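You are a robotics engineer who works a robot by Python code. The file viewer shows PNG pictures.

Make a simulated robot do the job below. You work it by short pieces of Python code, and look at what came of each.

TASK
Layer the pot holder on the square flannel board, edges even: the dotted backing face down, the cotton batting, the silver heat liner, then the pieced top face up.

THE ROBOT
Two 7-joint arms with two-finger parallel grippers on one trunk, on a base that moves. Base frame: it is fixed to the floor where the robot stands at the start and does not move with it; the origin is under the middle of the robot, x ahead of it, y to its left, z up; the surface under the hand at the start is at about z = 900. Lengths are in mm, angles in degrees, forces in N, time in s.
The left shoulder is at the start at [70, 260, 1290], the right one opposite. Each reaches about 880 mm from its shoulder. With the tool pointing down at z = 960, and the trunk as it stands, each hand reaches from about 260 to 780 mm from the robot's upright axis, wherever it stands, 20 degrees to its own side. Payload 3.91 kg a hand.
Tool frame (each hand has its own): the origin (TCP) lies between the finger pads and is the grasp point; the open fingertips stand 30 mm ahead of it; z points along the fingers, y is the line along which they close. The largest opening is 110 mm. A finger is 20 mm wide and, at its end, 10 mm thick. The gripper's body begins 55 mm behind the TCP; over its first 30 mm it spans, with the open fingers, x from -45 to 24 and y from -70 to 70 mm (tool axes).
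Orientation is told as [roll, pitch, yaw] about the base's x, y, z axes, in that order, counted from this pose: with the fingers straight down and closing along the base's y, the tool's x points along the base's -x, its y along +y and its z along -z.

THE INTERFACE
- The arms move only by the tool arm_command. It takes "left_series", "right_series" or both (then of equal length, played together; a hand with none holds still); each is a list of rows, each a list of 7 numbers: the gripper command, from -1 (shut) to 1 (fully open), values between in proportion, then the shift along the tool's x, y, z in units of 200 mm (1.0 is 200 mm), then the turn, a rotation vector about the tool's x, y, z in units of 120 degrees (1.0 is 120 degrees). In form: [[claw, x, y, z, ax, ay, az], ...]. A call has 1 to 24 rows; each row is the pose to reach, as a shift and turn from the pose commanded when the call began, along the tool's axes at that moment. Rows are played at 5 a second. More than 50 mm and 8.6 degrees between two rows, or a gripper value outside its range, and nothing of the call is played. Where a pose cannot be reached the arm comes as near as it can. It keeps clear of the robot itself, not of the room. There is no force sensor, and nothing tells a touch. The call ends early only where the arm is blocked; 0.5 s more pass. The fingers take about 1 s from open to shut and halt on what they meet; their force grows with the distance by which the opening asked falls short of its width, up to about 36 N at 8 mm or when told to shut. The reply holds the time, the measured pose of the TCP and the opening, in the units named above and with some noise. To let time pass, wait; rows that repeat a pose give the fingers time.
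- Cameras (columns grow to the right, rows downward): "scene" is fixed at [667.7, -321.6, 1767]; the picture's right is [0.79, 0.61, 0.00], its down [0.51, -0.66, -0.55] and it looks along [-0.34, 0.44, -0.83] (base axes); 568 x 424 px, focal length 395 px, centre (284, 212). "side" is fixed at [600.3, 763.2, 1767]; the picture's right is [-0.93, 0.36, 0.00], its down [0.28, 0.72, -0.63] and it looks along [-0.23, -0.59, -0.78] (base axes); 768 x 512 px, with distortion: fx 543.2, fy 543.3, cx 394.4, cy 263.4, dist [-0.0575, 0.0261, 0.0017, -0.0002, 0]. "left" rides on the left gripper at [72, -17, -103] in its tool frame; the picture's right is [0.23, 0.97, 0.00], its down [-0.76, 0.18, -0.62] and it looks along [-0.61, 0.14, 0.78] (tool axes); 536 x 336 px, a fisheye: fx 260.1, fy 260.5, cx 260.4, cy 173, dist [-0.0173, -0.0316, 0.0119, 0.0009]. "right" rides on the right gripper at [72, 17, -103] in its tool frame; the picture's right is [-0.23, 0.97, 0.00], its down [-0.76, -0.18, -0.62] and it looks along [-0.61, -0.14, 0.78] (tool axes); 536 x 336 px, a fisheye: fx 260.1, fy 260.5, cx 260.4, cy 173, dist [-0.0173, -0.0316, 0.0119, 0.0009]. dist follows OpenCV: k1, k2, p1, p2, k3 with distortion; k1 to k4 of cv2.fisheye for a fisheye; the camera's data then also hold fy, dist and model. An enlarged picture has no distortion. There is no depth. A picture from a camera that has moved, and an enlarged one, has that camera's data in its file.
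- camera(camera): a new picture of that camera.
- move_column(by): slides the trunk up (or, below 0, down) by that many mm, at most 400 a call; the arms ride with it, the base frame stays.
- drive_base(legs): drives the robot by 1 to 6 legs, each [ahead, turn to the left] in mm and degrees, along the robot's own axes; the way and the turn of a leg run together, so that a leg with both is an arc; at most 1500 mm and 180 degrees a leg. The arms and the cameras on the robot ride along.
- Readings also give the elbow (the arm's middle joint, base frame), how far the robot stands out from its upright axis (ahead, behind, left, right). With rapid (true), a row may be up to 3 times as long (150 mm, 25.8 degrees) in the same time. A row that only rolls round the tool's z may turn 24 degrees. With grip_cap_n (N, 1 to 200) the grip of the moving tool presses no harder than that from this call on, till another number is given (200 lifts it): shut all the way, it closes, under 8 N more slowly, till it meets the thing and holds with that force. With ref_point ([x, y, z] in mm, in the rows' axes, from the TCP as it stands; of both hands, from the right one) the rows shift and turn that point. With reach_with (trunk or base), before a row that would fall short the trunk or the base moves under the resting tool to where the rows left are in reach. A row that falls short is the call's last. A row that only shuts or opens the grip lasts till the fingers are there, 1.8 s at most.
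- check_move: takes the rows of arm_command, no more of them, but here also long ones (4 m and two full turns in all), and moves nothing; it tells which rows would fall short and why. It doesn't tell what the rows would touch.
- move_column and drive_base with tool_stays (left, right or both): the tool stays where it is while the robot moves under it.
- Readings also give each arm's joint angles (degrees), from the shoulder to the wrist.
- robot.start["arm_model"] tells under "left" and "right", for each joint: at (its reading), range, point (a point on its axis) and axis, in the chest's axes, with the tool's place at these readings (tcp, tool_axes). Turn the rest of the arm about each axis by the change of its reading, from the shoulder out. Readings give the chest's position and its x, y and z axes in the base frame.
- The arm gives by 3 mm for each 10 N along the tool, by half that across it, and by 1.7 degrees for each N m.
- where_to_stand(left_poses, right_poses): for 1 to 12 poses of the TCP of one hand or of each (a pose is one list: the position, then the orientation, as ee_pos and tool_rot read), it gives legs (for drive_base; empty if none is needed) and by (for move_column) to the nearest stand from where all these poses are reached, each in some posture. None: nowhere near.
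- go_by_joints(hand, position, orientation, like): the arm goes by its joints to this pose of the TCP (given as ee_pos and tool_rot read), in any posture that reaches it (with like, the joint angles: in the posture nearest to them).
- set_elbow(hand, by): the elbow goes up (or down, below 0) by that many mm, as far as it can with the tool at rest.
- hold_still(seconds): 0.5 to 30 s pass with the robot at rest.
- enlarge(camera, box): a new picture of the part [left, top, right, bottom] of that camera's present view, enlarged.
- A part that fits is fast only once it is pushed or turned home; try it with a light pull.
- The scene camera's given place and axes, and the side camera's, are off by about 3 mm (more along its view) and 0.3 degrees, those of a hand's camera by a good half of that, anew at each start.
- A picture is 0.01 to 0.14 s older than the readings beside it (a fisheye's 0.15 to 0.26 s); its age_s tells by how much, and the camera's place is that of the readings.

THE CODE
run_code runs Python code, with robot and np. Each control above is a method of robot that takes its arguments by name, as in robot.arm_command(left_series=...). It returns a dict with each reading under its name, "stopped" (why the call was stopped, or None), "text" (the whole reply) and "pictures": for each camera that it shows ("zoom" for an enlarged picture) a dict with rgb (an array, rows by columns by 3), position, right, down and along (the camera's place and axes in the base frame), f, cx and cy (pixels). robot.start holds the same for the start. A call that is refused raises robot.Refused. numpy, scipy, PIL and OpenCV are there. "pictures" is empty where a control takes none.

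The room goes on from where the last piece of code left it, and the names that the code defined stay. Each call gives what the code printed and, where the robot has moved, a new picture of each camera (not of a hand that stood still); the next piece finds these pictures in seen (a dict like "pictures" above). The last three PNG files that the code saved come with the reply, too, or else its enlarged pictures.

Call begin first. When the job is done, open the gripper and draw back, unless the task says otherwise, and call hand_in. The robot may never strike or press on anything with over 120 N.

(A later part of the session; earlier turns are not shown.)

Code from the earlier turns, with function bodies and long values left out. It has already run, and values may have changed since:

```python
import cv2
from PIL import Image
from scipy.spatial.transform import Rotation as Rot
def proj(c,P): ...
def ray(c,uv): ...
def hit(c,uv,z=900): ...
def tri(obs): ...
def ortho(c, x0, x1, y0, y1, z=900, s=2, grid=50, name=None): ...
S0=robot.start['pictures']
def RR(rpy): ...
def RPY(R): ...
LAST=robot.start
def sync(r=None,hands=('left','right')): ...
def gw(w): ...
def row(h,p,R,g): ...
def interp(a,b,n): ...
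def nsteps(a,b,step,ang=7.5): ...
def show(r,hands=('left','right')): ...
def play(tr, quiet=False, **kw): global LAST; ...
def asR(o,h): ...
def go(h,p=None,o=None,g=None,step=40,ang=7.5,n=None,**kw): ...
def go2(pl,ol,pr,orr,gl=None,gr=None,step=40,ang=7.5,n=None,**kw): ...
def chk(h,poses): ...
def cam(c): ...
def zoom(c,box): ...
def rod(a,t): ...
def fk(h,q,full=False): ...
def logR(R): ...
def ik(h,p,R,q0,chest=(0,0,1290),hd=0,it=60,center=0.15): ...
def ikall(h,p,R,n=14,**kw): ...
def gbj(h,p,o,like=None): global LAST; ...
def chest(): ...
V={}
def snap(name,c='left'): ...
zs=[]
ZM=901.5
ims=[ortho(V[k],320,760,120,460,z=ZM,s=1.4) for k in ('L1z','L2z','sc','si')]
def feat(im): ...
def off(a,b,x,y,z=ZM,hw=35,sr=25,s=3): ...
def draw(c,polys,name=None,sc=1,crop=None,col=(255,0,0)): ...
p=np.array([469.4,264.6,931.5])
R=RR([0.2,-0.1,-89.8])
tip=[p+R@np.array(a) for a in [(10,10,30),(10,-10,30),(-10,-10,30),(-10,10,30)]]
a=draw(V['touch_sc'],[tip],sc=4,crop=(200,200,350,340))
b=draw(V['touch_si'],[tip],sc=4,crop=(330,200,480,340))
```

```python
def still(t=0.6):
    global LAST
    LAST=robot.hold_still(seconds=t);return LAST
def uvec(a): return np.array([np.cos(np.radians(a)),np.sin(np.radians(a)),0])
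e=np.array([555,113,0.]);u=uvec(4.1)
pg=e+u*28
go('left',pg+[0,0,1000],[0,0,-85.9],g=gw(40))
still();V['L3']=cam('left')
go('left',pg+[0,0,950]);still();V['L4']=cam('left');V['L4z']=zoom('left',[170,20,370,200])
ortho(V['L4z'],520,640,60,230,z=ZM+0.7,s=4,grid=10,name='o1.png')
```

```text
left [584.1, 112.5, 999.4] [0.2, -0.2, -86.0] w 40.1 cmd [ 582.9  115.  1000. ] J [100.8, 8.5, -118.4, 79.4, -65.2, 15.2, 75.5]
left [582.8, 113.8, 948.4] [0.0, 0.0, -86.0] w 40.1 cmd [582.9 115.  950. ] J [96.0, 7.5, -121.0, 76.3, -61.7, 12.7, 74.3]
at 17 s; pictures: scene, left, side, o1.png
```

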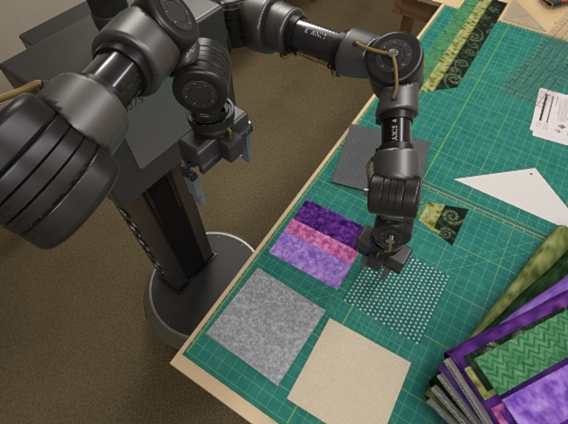

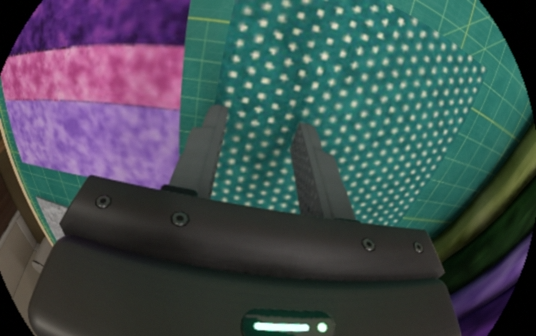

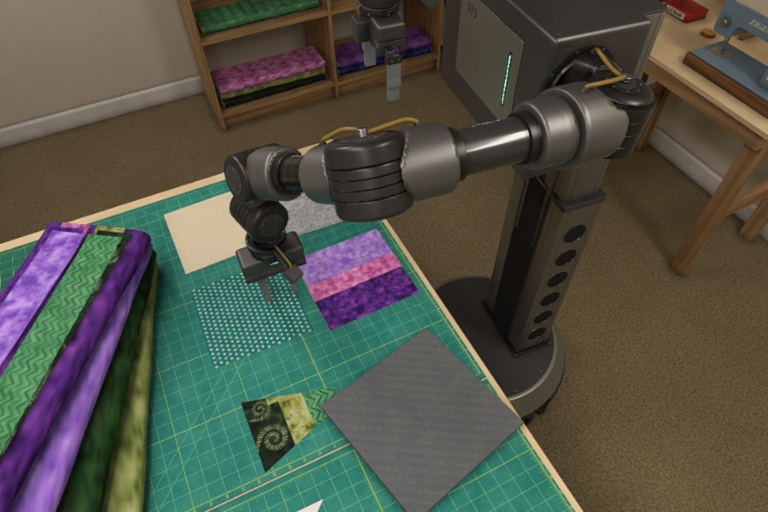

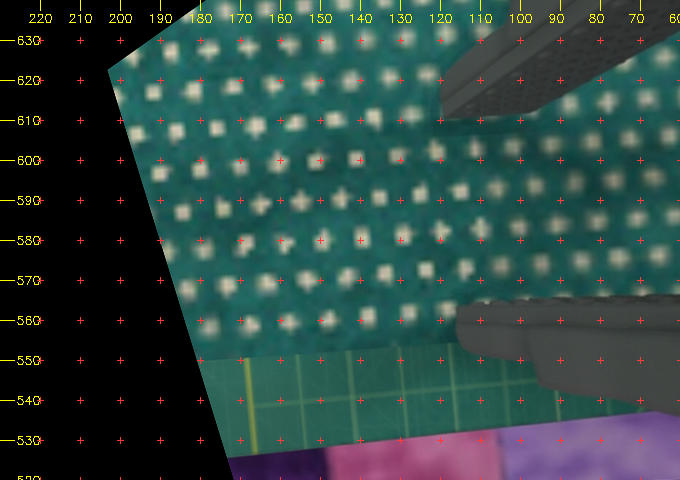

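```python
go('left',pg+[0,0,937]);go('left',pg+[0,0,932]);go('left',pg+[0,0,931.5])
for w in (30,20,10):
    go('left',g=gw(w),n=2)
V['p1']=zoom('left',[170,20,370,200])
go('left',g=-1,n=3)
V['p2']=zoom('left',[170,20,370,200])
V['p3']=zoom('scene',[330,230,470,350])
```

```text
left [584.8, 115.3, 936.3] [-0.1, 0.0, -86.0] w 40.1 cmd [582.9 115.  937. ] J [94.6, 7.2, -121.4, 75.1, -61.0, 12.1, 73.7]
left [584.7, 115.5, 932.8] [0.1, -0.1, -86.0] w 40.1 cmd [582.9 115.  932. ] J [94.2, 7.2, -121.5, 74.9, -60.8, 11.8, 73.6]
left [584.8, 115.5, 932.8] [0.0, -0.1, -86.0] w 40.1 cmd [582.9 115.  931.5] J [94.2, 7.2, -121.5, 74.9, -60.8, 11.8, 73.6]
left [585.0, 115.4, 932.8] [0.1, -0.1, -86.0] w 30.0 cmd [582.9 115.  931.5] J [94.2, 7.2, -121.5, 74.8, -60.8, 11.8, 73.6]
left [584.6, 115.7, 932.8] [0.1, -0.1, -85.9] w 20.1 cmd [582.9 115.  931.5] J [94.2, 7.3, -121.4, 75.1, -60.7, 11.7, 73.6]
left [584.8, 115.6, 932.8] [0.1, -0.1, -85.9] w 9.3 cmd [582.9 115.  931.5] J [94.2, 7.3, -121.4, 74.9, -60.7, 11.8, 73.5]
left [584.8, 115.4, 932.8] [0.1, -0.1, -85.9] w 1.9 cmd [582.9 115.  931.5] J [94.2, 7.3, -121.4, 74.9, -60.8, 11.7, 73.6]
at 33 s; pictures: scene, left, side, 047_zoom.png, 049_zoom.png, 050_zoom.png
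```

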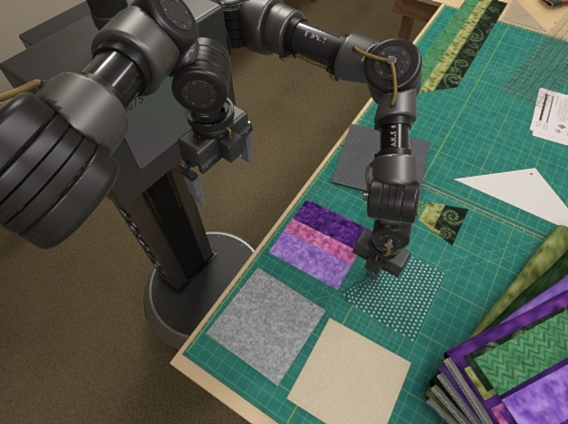

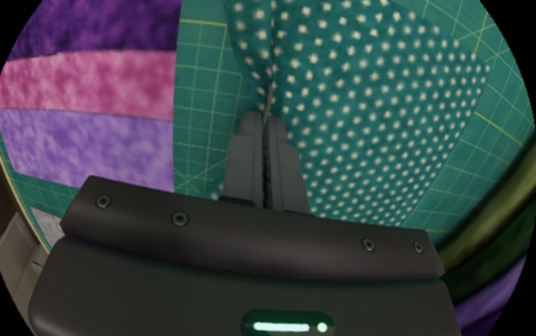

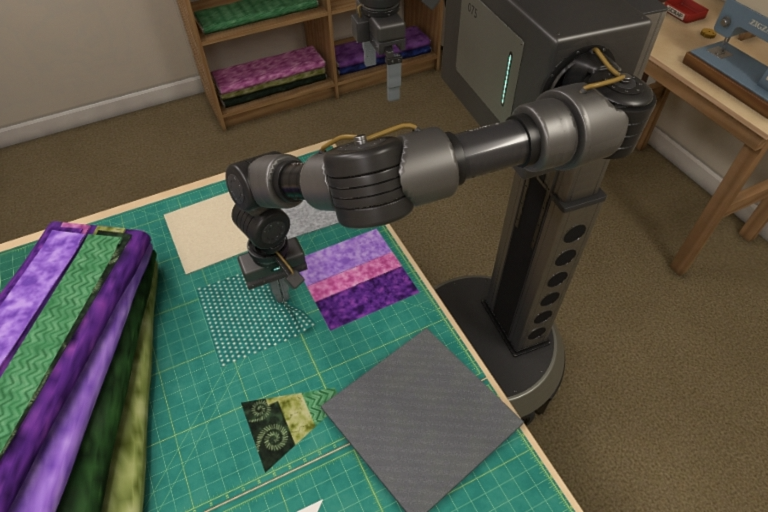

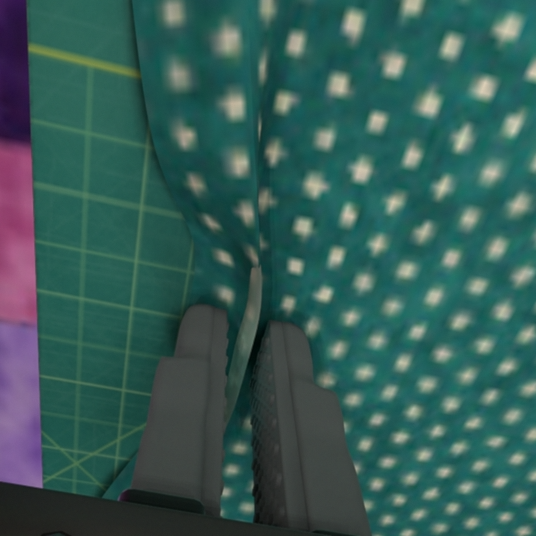

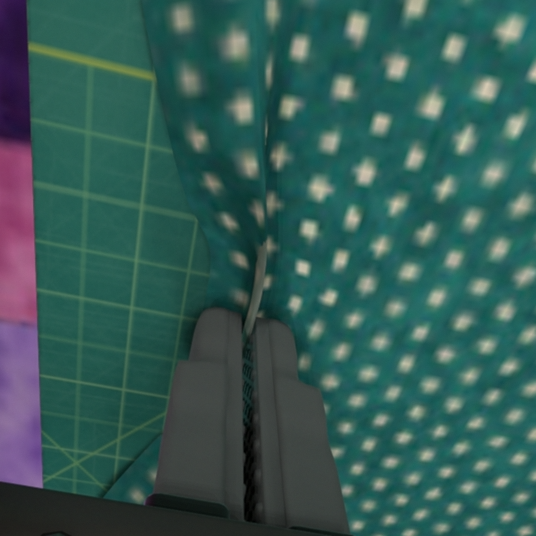

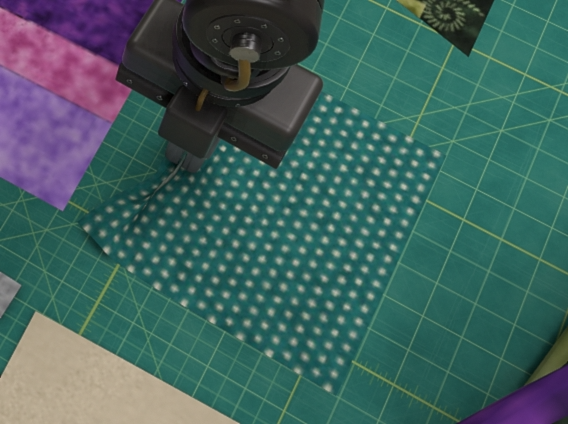

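```python
go('left',pg+[15,1,990],step=15);still()
a=zoom('scene',[320,190,480,350]);b=zoom('side',[170,230,340,380])
go('left',pg+[50,3,1160],step=20);still(1)
c=zoom('scene',[330,140,490,340]);d=zoom('side',[160,190,340,380])
Image.fromarray(np.hstack([a['rgb'],c['rgb']])).save('o1.png')
Image.fromarray(np.hstack([b['rgb'],d['rgb']])).save('o2.png')
```

```text
left [598.0, 115.6, 988.9] [0.1, -0.1, -85.9] w 1.9 cmd [597.9 116.  990. ] J [100.6, 7.2, -120.9, 75.2, -63.4, 17.5, 73.2]
left [633.4, 117.2, 1159.6] [0.1, -0.1, -85.9] w 1.9 cmd [ 632.9  118.  1160. ] J [116.0, 1.7, -123.3, 61.0, -74.3, 38.2, 60.9]
at 39 s; pictures: scene, left, side, o1.png, o2.png
```

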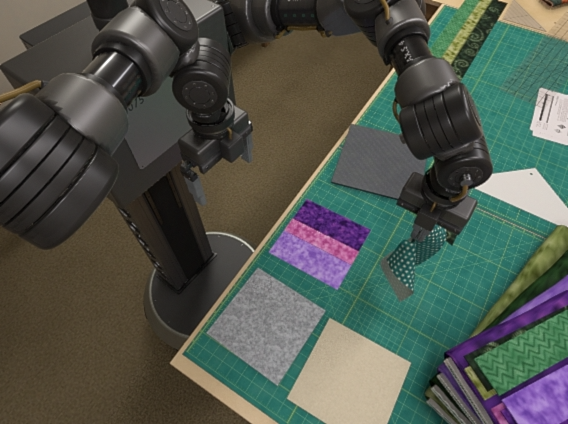

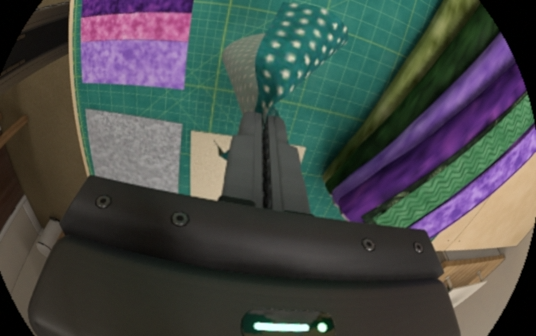

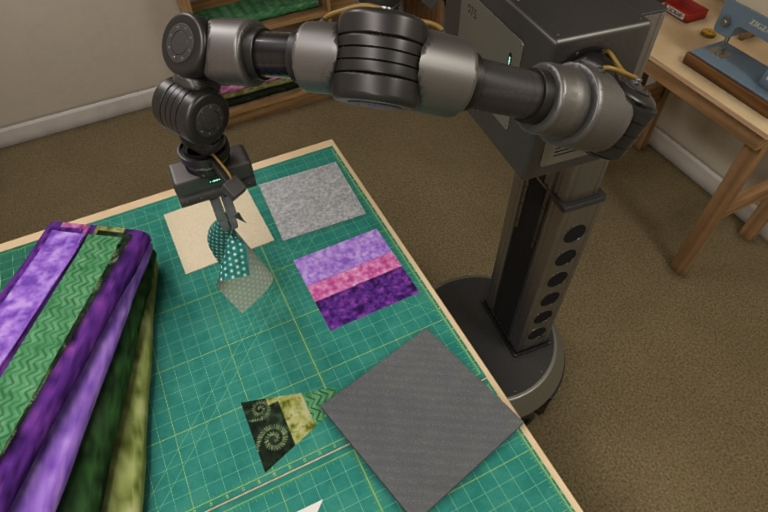

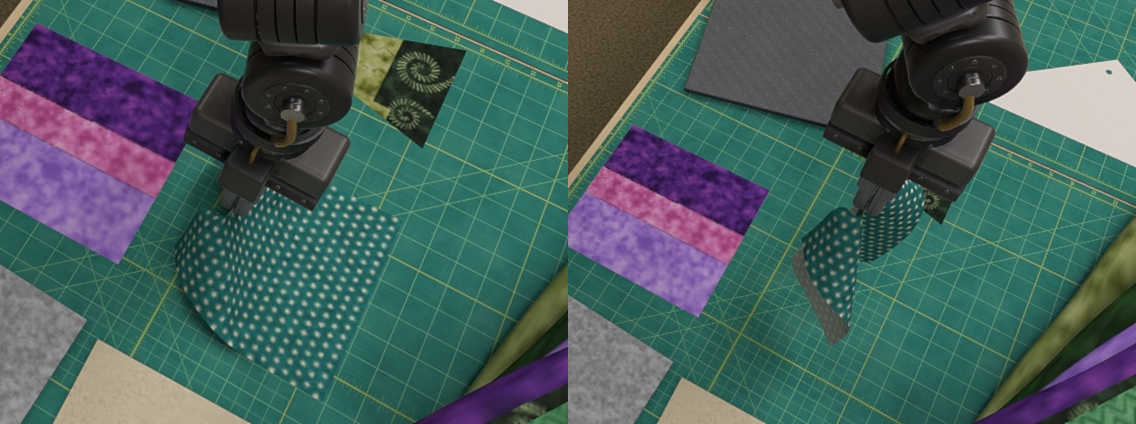

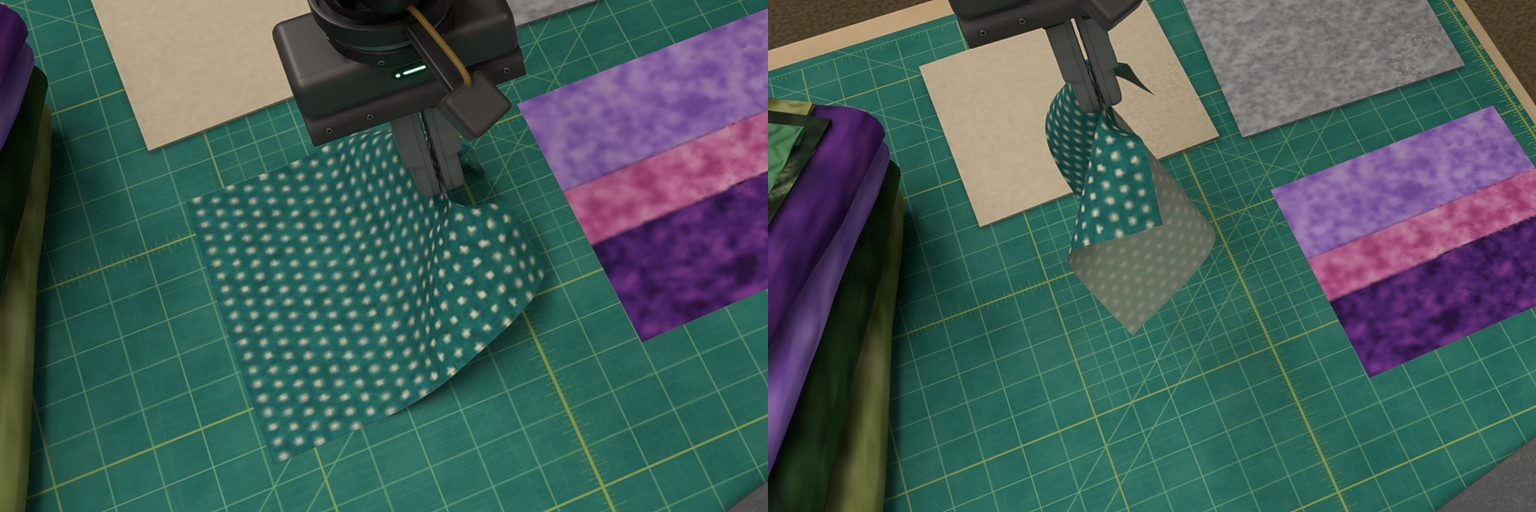

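```python
OFF={'scene':np.array([-7.5,-6.5,0]),'side':np.array([1,6.5,0])}
def fix(c,k):
    c=dict(c);c['position']=np.array(c['position'])+OFF[k];return c
_zoom=zoom
def fz(k,box): return fix(_zoom(k,box),k)
V['bs']=fz('side',[310,320,530,512]);V['bc']=fz('scene',[320,110,445,215])
ims=[ortho(c,250,610,250,630,z=910,s=1.6) for c in (V['bs'],V['bc'],V['L2z'],fix(S0['scene'],'scene'))]
Image.fromarray(np.vstack([np.hstack(ims[:2]),np.hstack(ims[2:])])).save('o1.png')
for yaw in (-160,20):
  for p in ([398,530,1110],[455,370,940]):
    print(yaw,p,ik('left',p,RR([0,0,yaw]),[110,30,-120,100,-70,15,0],**chest()))
```

```text
-160 [398, 530, 1110] (array([ 141.39440947,   71.56603505, -138.63526328,  110.53231124,
        -84.        ,   13.84213422,  -36.97322874]), np.float64(11.94739350346644), np.float64(0.0))
-160 [455, 370, 940] (array([  91.88954941,   52.99637477, -111.51392579,  110.55270963,
        -70.79250169,   -5.81311592,  -13.53950928]), np.float64(6.186389302015435e-13), np.float64(13.207498309062913))
20 [398, 530, 1110] (array([ 141.22159813,   71.62144986, -138.36822787,  110.51275021,
        -84.        ,   13.8064901 ,  143.00898635]), np.float64(12.684154532357274), np.float64(0.0))
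20 [455, 370, 940] (array([  89.00575785,   53.58549343, -106.91144066,  110.27792667,
        -73.51693111,   -6.59697097,  165.9281921 ]), np.float64(2.2258484561757212e-13), np.float64(6.071807899676344))
at 41 s; pictures: o1.png
```

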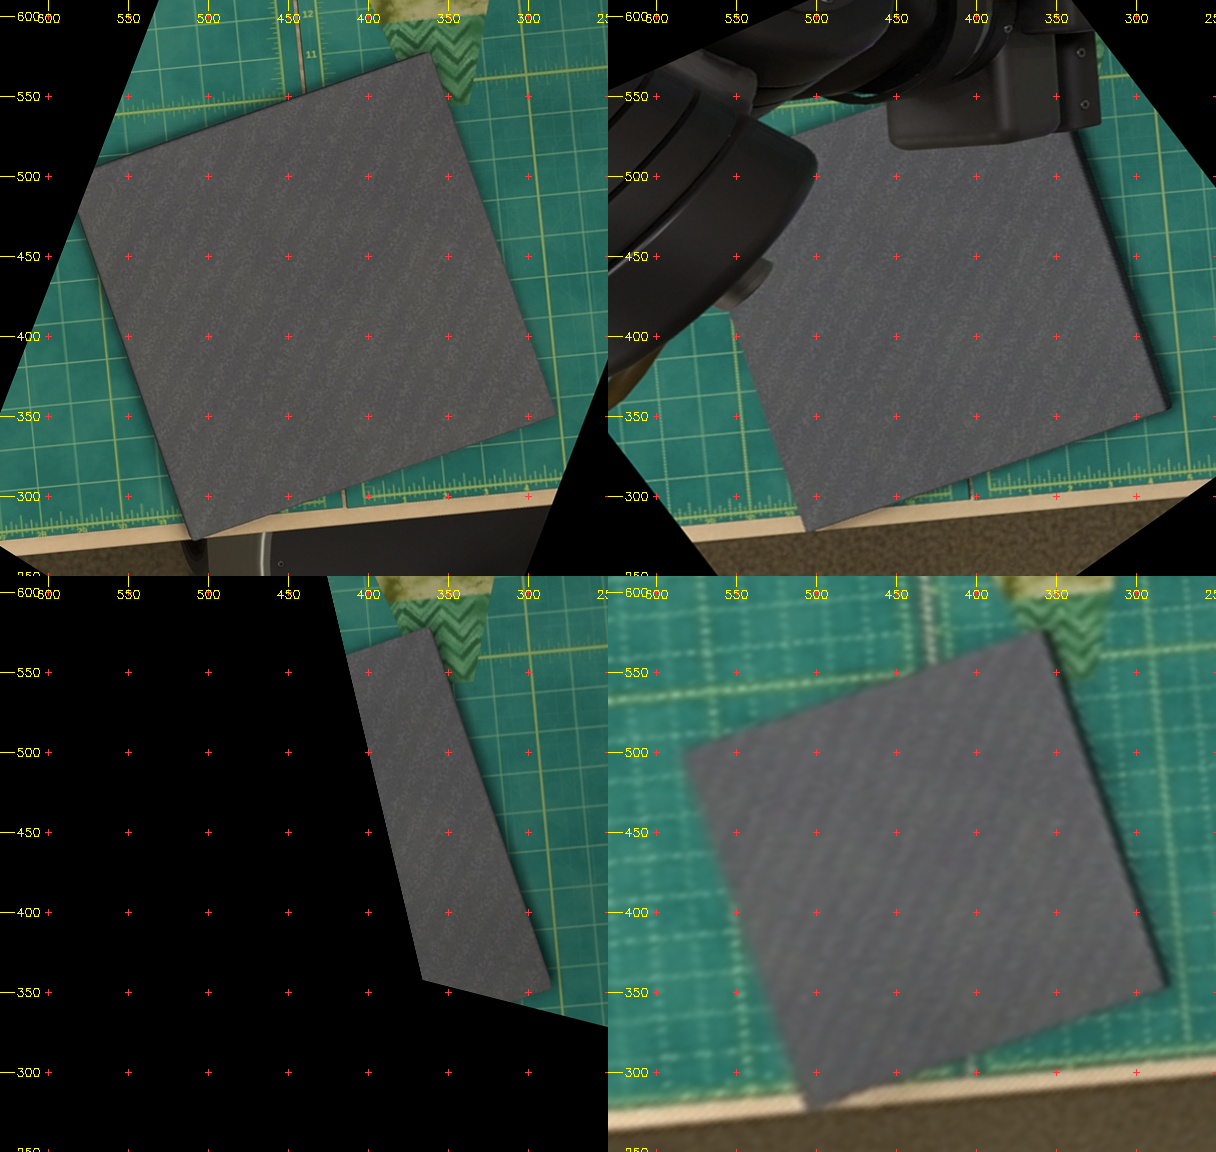

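```python
BC=np.array([425.5,436,0]);U=uvec(19);Vv=uvec(109);ZB=910.5
def B(a,b,z): return BC+U*a+Vv*b+np.array([0,0,z])
for cz,hd in [(1290,0),(1390,0),(1290,15),(1290,25)]:
    print(cz,hd,[(round(e,1),round(m)) for q,e,m in [ik('left',p,RR([0,0,-161]),[110,30,-120,100,-70,15,0],chest=(0,0,cz),hd=hd) for p in (B(0,125,1150),B(0,60,1060),B(0,-80,942),[630,118,1160])]])
```

```text
1290 0 [(np.float64(45.6), 0), (np.float64(0.7), 0), (np.float64(0.0), 13), (np.float64(0.0), 13)]
1390 0 [(np.float64(17.7), 0), (np.float64(0.0), 8), (np.float64(0.0), 18), (np.float64(0.0), 14)]
1290 15 [(np.float64(0.0), 4), (np.float64(0.0), 10), (np.float64(0.0), 16), (np.float64(21.5), 0)]
1290 25 [(np.float64(0.0), 9), (np.float64(0.0), 13), (np.float64(0.0), 16), (np.float64(117.1), 0)]
at 41 s; pictures: none, as the robot has not moved
```

```python
def drive(legs,**kw):
    global LAST
    r=robot.drive_base(legs=legs,**kw);LAST=r
    if r['stopped']: print(r['text'])
    r=still(0.6);sync(r);print(r['robot x, y, heading'],r['chest position'],r['stands out']);show(r)
go('left',[540,230,1175],[0,0,-181],step=25,ang=6)
drive([[0,20]])
go('left',B(0,110,1160),[0,0,-161],step=20);still(1)
a=fz('scene',[320,60,470,220]);b=fz('side',[310,260,530,512])
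```

```text
left [539.9, 230.5, 1175.5] [-0.3, -0.2, 179.1] w 1.9 cmd [ 540.  230. 1175.] J [128.6, 23.8, -126.9, 99.0, -65.8, 31.5, -20.4]
[0.4, -3.0, 20.4] [-1.0, 0.4, 1290.4] [642.0, 284.0, 469.0, 365.0]
left [427.7, 403.3, 1173.4] [-0.1, -0.2, -160.9] w 1.9 cmd [ 427.7  403.3 1173.4] J [128.5, 23.8, -126.8, 99.0, -65.7, 31.5, -20.5]
right [310.0, 62.7, 1248.3] [0.0, 0.0, 20.1] w 110.0 cmd [ 310.    62.7 1248.3] J [125.7, 9.0, -77.4, 128.8, -78.6, 38.0, -142.0]
left [391.3, 539.7, 1159.9] [-0.1, -0.2, -160.9] w 1.9 cmd [ 389.7  540.  1160. ] J [128.5, 36.5, -133.9, 91.9, -70.7, 29.5, -42.4]
at 52 s; pictures: scene, right, left, side, 068_zoom.png, 069_zoom.png
```

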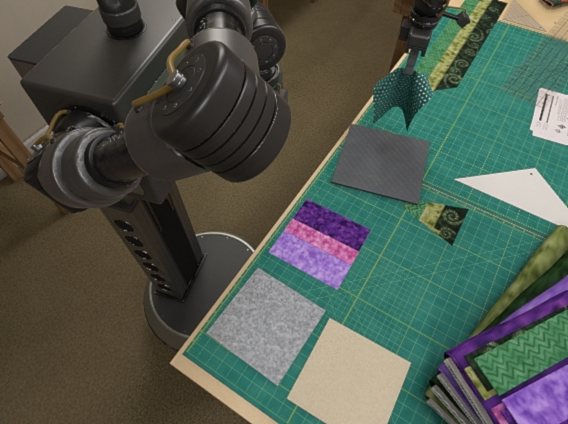

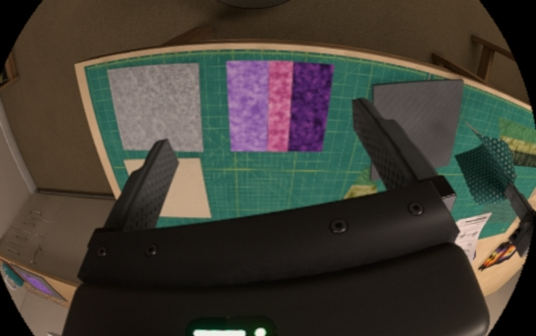

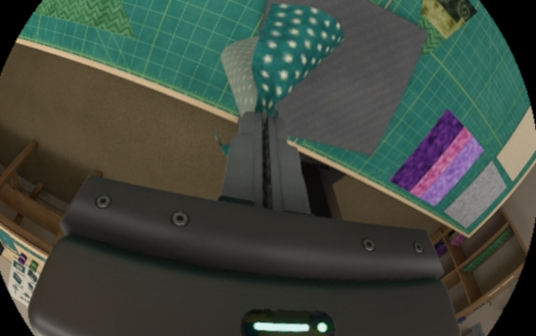

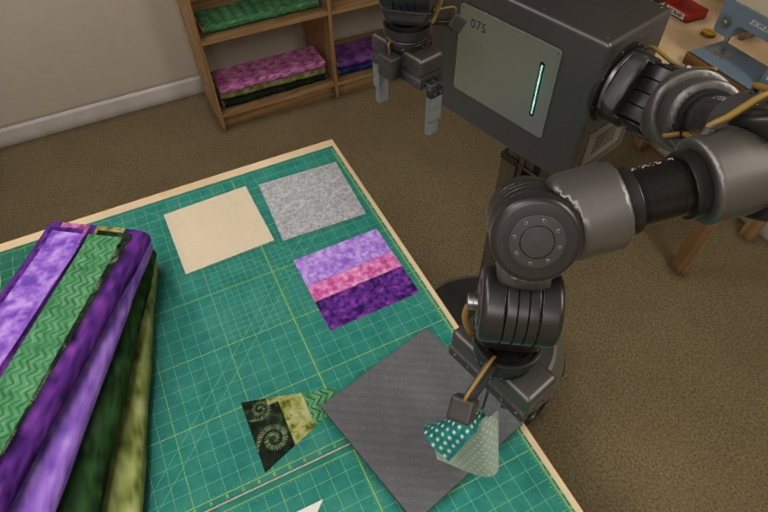

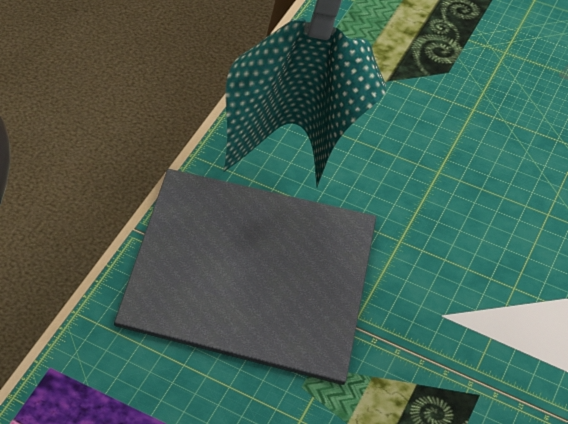

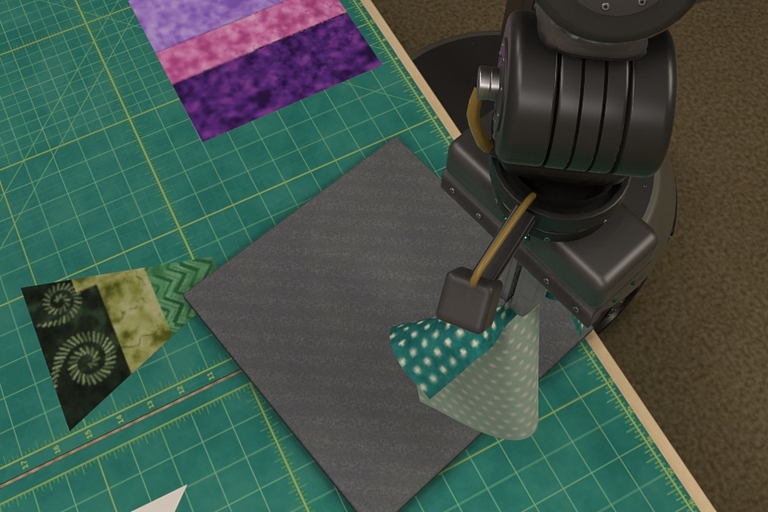

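```python
def pair(name,boxc=(320,60,470,220),boxs=(310,300,550,512)):
    a=fz('scene',boxc);b=fz('side',boxs)
    A=cv2.resize(a['rgb'],None,fx=512/424,fy=512/424)
    Image.fromarray(np.hstack([A[:512],b['rgb']])).save(name);return a,b
go('left',B(0,190,1140),step=20);still(0.8)
go('left',B(0,150,1085),step=12);pair('o1.png')
go('left',B(0,80,1020),step=12);pair('o2.png')
go('left',B(0,0,985),step=12);pair('o3.png')
```

```text
left [364.1, 613.2, 1140.4] [-0.1, -0.2, -160.9] w 1.9 cmd [ 363.6  615.6 1140. ] J [126.9, 42.7, -137.0, 84.9, -72.6, 27.8, -55.5]
left [379.2, 576.4, 1084.7] [-0.1, -0.2, -160.9] w 1.9 cmd [ 376.7  577.8 1085. ] J [120.1, 42.1, -133.2, 90.6, -68.0, 21.7, -46.7]
left [400.8, 510.2, 1020.3] [-0.2, -0.1, -160.9] w 1.9 cmd [ 399.5  511.6 1020. ] J [108.5, 38.0, -125.0, 94.5, -65.9, 12.7, -36.3]
left [425.2, 434.5, 986.0] [-0.2, -0.2, -160.9] w 1.9 cmd [425.5 436.  985. ] J [102.4, 29.7, -121.3, 95.0, -64.4, 8.7, -26.7]
at 62 s; pictures: scene, left, side, o1.png, o2.png, o3.png
```

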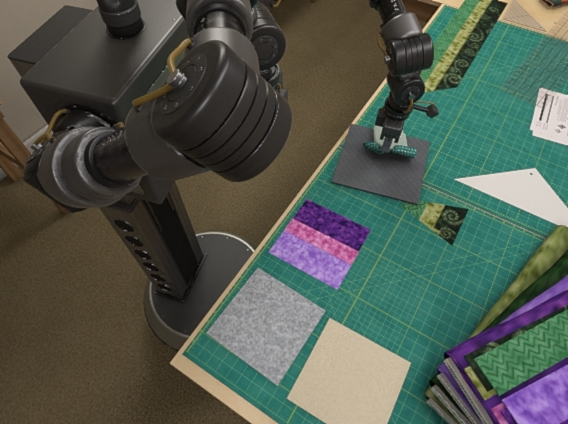

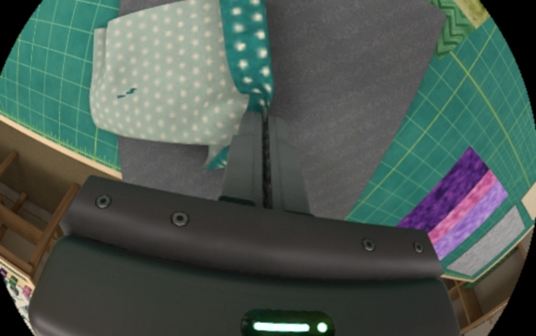

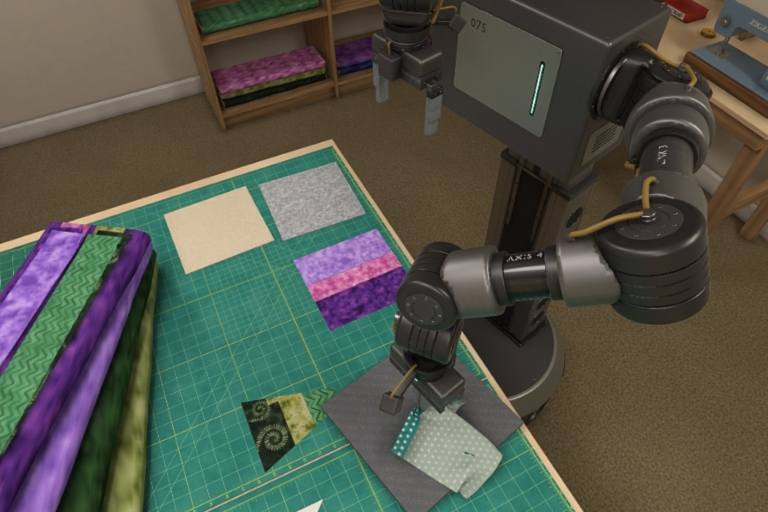

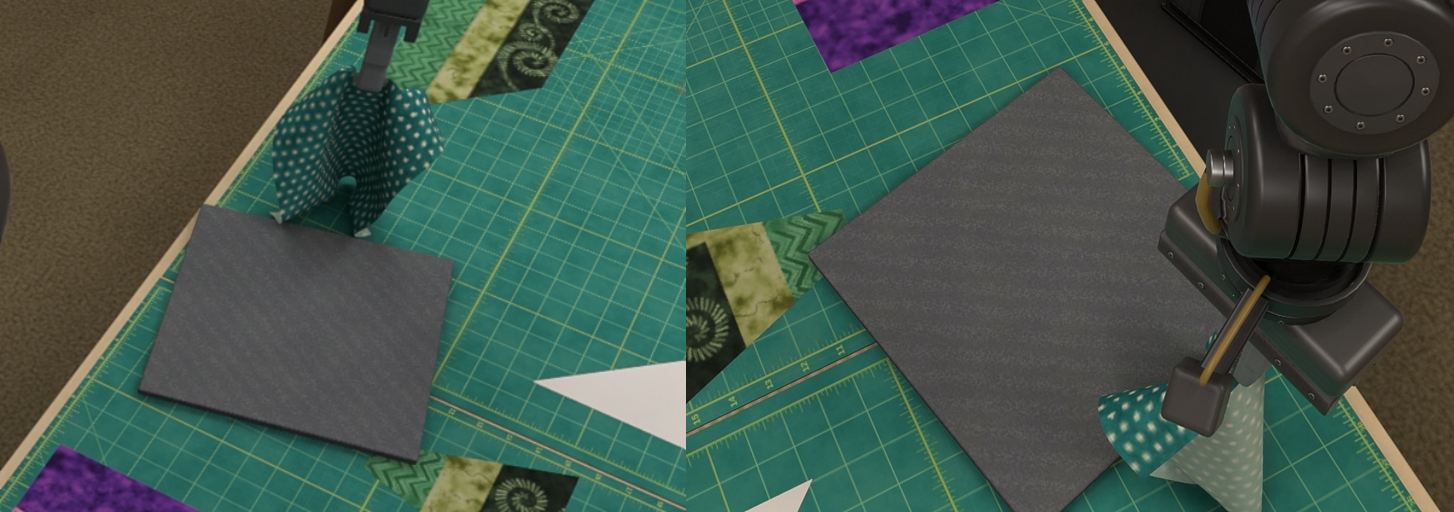

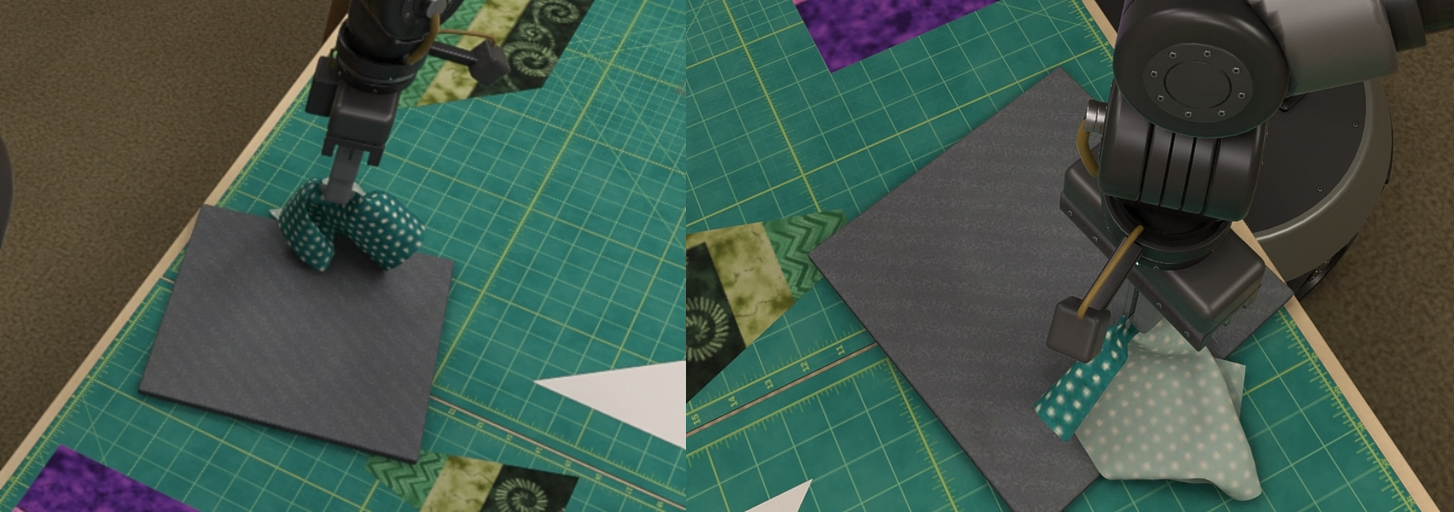

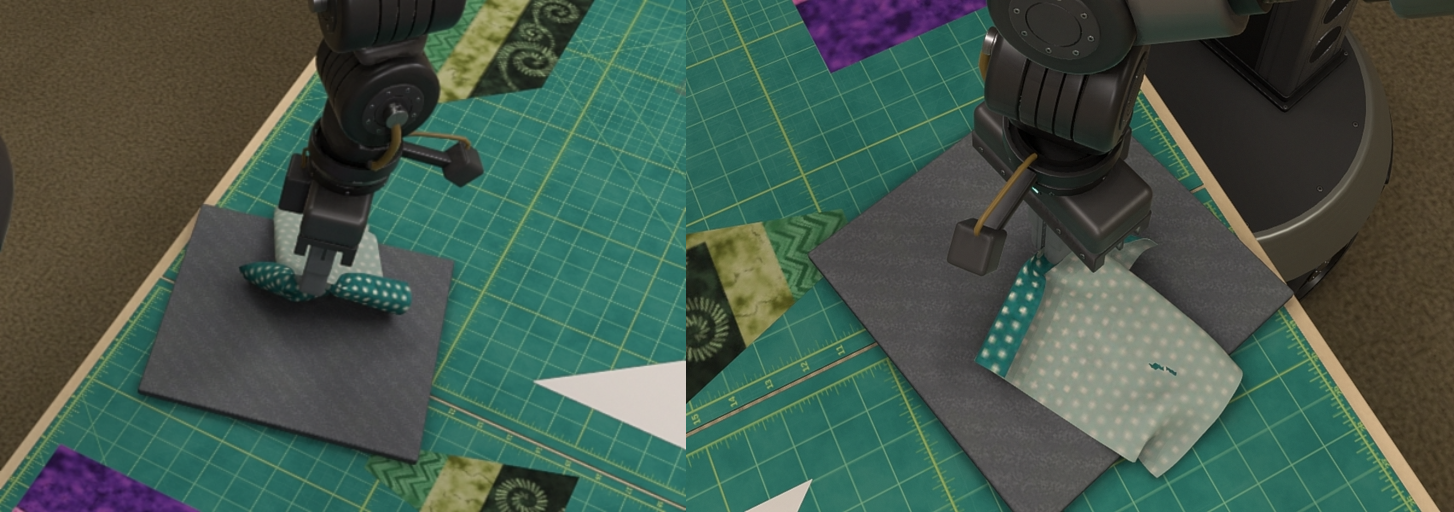

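```python
go('left',B(0,50,1170),step=20);still(1)
pair('o1.png')
V['R1']=cam('right')
z=zoom('right',[60,0,330,120]);V['R1z']=z
a=ortho(V['R1'],-100,700,-600,1100,z=0,s=0.7,grid=100)
b=ortho(S0['right'],-100,700,-600,1100,z=0,s=0.7,grid=100)
Image.fromarray(np.vstack([a,b])).save('o2.png')
Image.fromarray(z['rgb']).save('o3.png')
```

```text
left [408.7, 484.2, 1171.8] [-0.2, -0.1, -160.9] w 1.9 cmd [ 409.2  483.3 1170. ] J [125.6, 33.4, -123.6, 94.4, -75.6, 28.0, -35.2]
at 67 s; pictures: scene, left, side, o1.png, o2.png, o3.png
```

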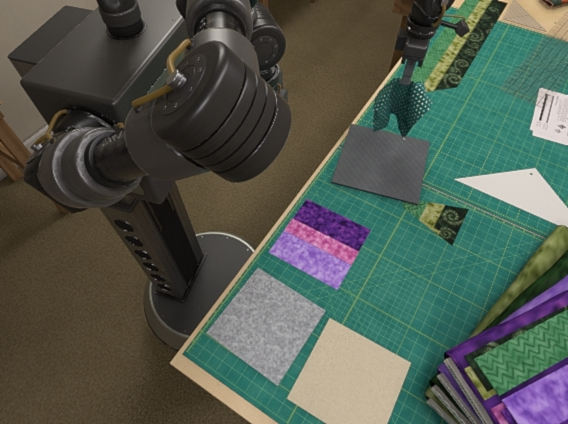

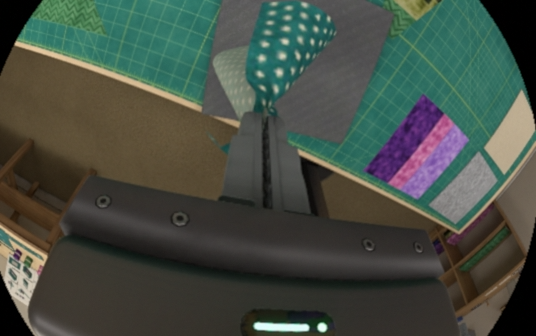

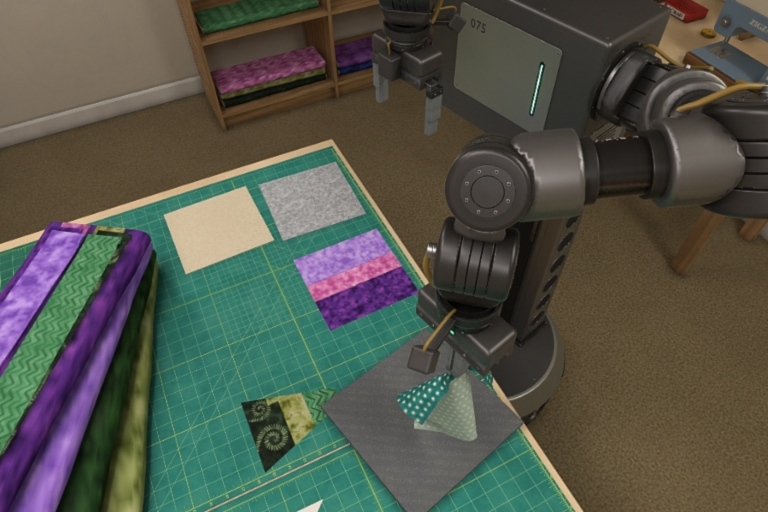

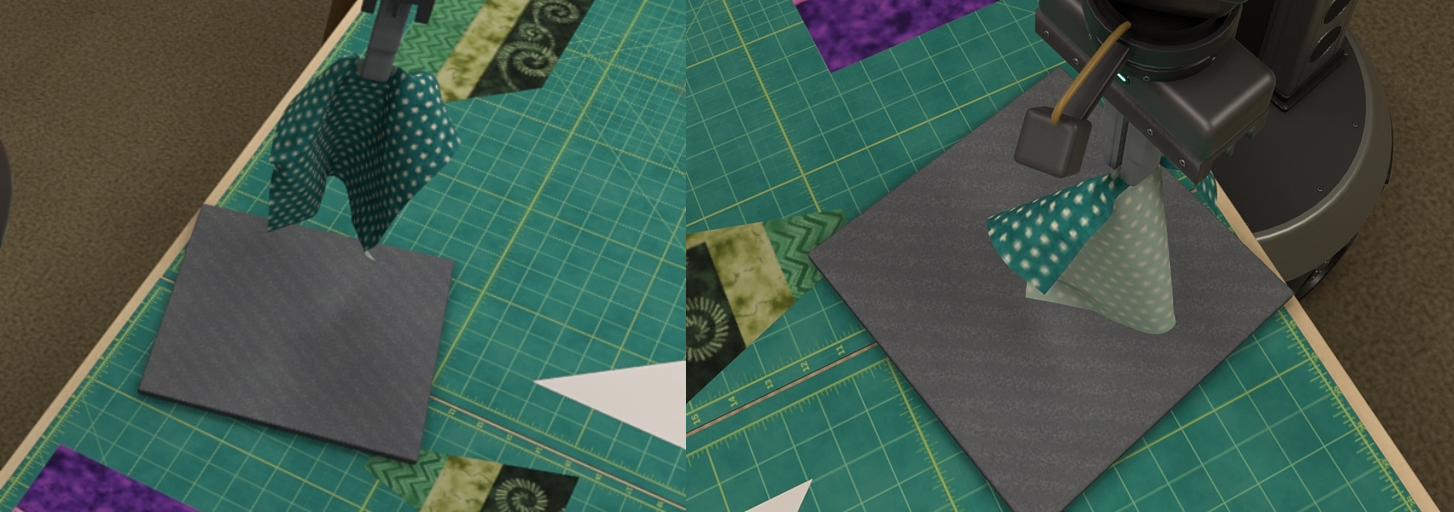

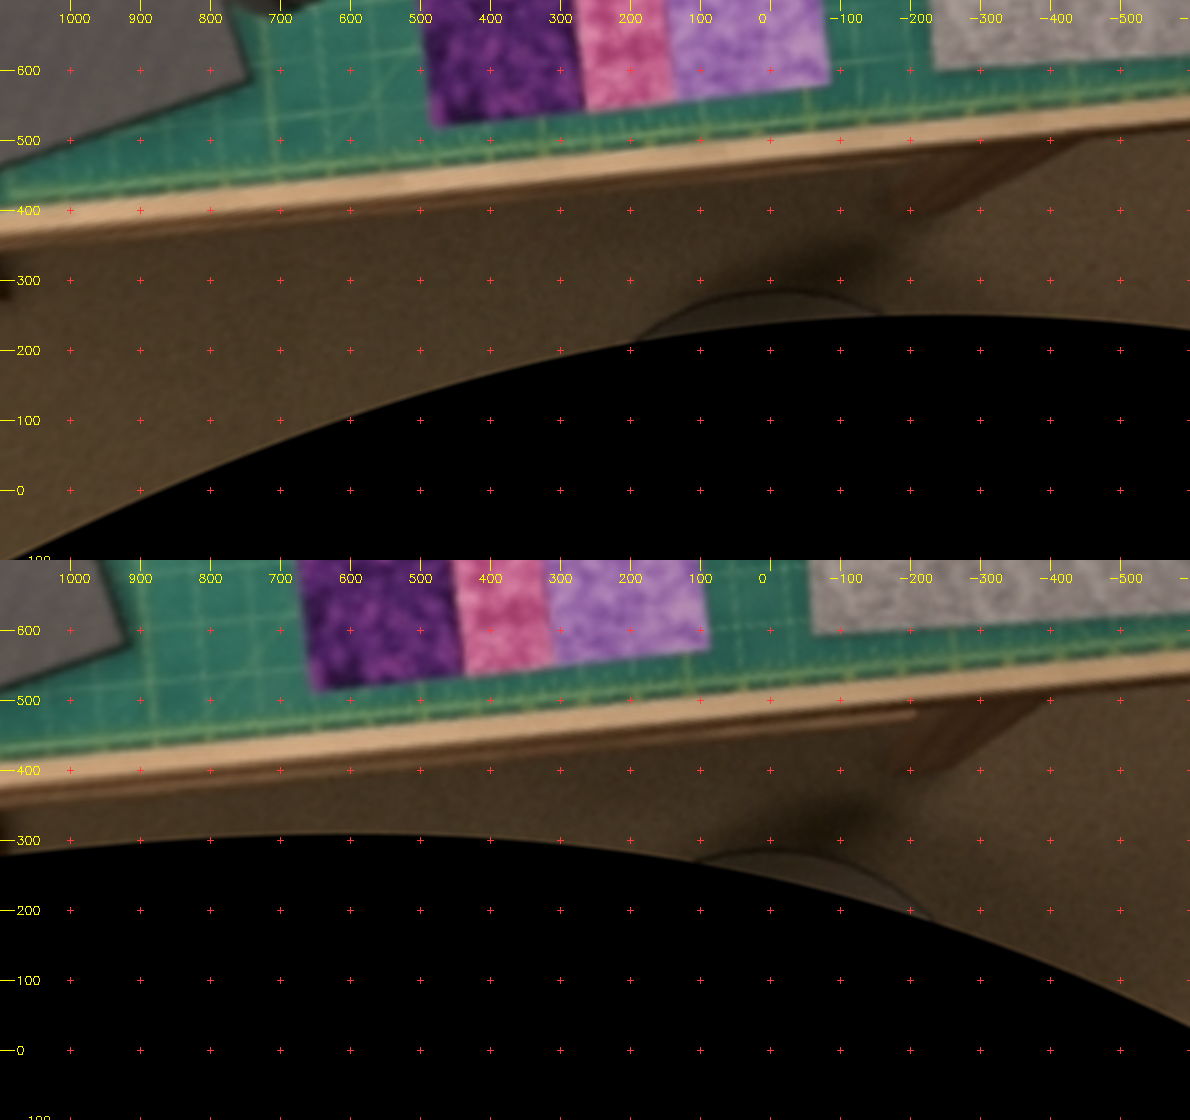

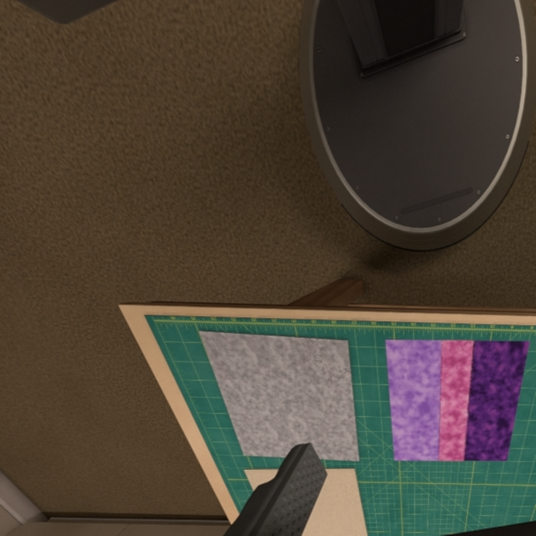

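```python
a=ortho(S0['side'],-1200,500,-900,1300,z=0,s=0.35,grid=200)
b=ortho(S0['scene'],-1200,500,-900,1300,z=0,s=0.35,grid=200)
Image.fromarray(np.hstack([a,b])).save('o1.png')
print(hit(S0['side'],(680,272),0),hit(S0['side'],(748,240),0),hit(S0['side'],(760,145),750),hit(S0['side'],(690,95),750))
QL=[110,20,-120,90,-68,15,60];QR=[110,15,-120,90,-68,15,60]
def two(c,ang,z,pos,hd,cz=1290,half=78,tilt=0):
    out=[]
    for h,sg,q0,dy in (('left',1,QL,-90),('right',-1,QR,90)):
        p=np.array([c[0],c[1],z])+sg*half*uvec(ang+90)
        R=Rot.from_rotvec(uvec(ang+90)*np.radians(tilt)).as_matrix()@RR([0,0,ang+dy])
        q,e,m=ik(h,p,R,q0,chest=(pos[0],pos[1],cz),hd=hd);out.append(round(m) if e<1 else -round(e))
    return out
for pos,hd in [((60,120),35),((60,120),40),((0,0),45),((30,200),28)]:
    print(pos,hd,[two(B(a,0,0),19,z,pos,hd) for a,z in [(110,1140),(75,945),(0,1030),(-75,945),(-110,1140)]])
for nm,c,ang,pos,hd in [('back far',(720,125),4,(60,120),0),('back near',(580,115),4,(60,120),0),('top near',(368,105),6,(60,120),0),('top near',(368,105),6,(0,0),14),('bat near',(600,-135),8,(60,120),-25),('bat near',(600,-135),8,(0,0),-12),('lin near',(390,-135),3,(0,0),-18)]:
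    print(nm,pos,hd,[two(c,ang,z,pos,hd) for z in (933,1140)])
```

```text
[-1021.23386281  -108.69345569     0.        ] [-1.43378712e+03 -1.45016123e+02  2.27373675e-13] [-897.37022087  -47.25699139  750.        ] [-874.54120852 -334.15069199  750.        ]
(60, 120) 35 [[14, 16], [16, 16], [17, 18], [17, 17], [13, 21]]
(60, 120) 40 [[15, 15], [15, 16], [18, 18], [18, 17], [18, 18]]
(0, 0) 45 [[-183, 8], [-169, 13], [13, 15], [16, 16], [16, 18]]
(30, 200) 28 [[15, 16], [17, 17], [18, 18], [17, 17], [9, 14]]
back far (60, 120) 0 [[15, 10], [14, 7]]
back near (60, 120) 0 [[17, 17], [17, 17]]
top near (60, 120) 0 [[13, 12], [4, 3]]
top near (0, 0) 14 [[17, 17], [18, 16]]
bat near (60, 120) -25 [[15, 14], [15, 14]]
bat near (0, 0) -12 [[15, 13], [15, 14]]
lin near (0, 0) -18 [[17, 18], [19, 19]]
at 67 s; pictures: o1.png
```

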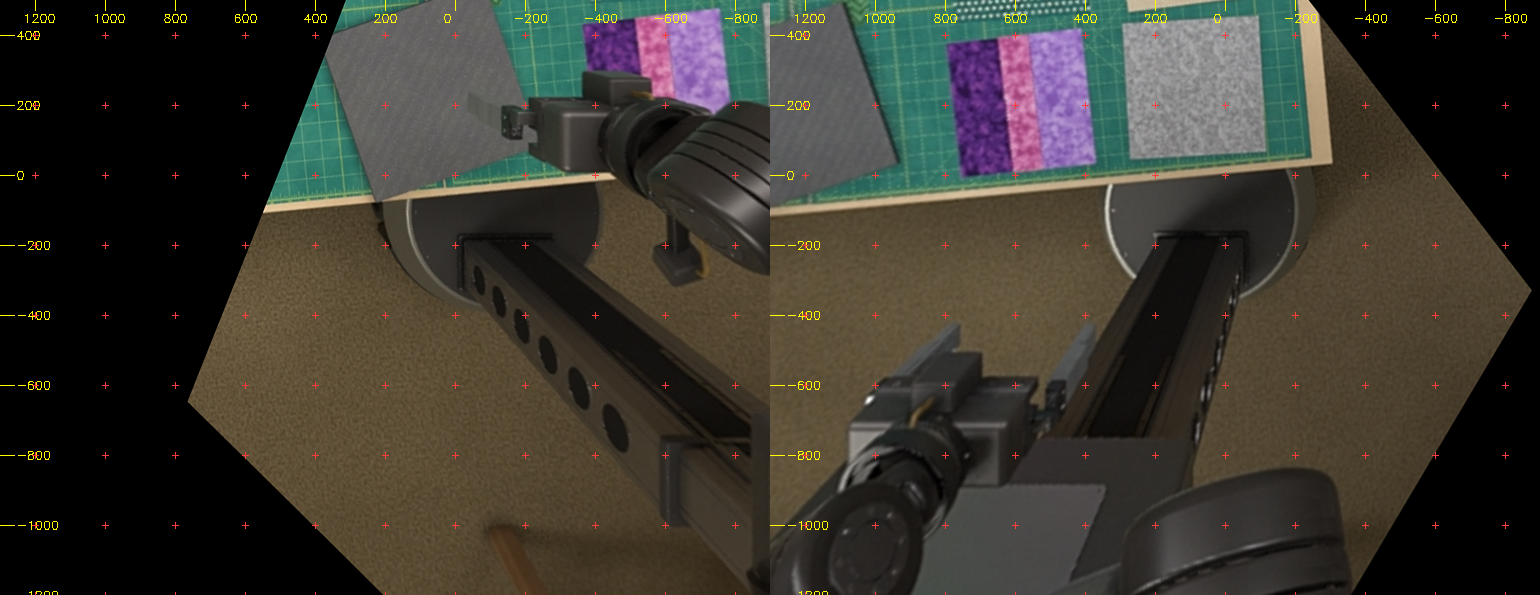

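```python
def goto_stand(x,y,hd,back=False):
    px,py,h=LAST['robot x, y, heading'];px,py=LAST['chest position'][:2]
    d=np.hypot(x-px,y-py);a=np.degrees(np.arctan2(y-py,x-px))
    if back: a=(a+360)%360-180;d=-d
    legs=[[0,a-h],[d,0],[0,hd-a]] if abs(d)>12 else [[0,hd-h]]
    legs=[[float(round(p,1)),float(round(q,1))] for p,q in legs];print(legs);drive(legs)
go('left',[410,370,1180],step=25)
goto_stand(60,120,0)
```

```text
left [408.5, 370.1, 1182.0] [-0.2, -0.1, -160.9] w 1.9 cmd [ 410.  370. 1180.] J [126.7, 25.2, -117.5, 105.1, -71.4, 28.9, -14.4]
[[0.0, 43.0], [133.7, 0.0], [0.0, -63.4]]
[60.1, 121.5, 0.5] [60.1, 120.5, 1289.7] [612.0, 284.0, 469.0, 365.0]
left [569.7, 330.9, 1181.1] [0.0, 0.0, 179.5] w 1.9 cmd [ 569.7  330.9 1181.1] J [127.2, 25.0, -118.5, 105.2, -70.4, 29.2, -14.1]
right [374.0, 75.0, 1247.7] [0.0, 0.0, 0.4] w 110.0 cmd [ 374.    75.  1247.7] J [125.6, 8.9, -77.4, 128.9, -78.6, 37.9, -141.9]
at 76 s; pictures: scene, right, left, side
```

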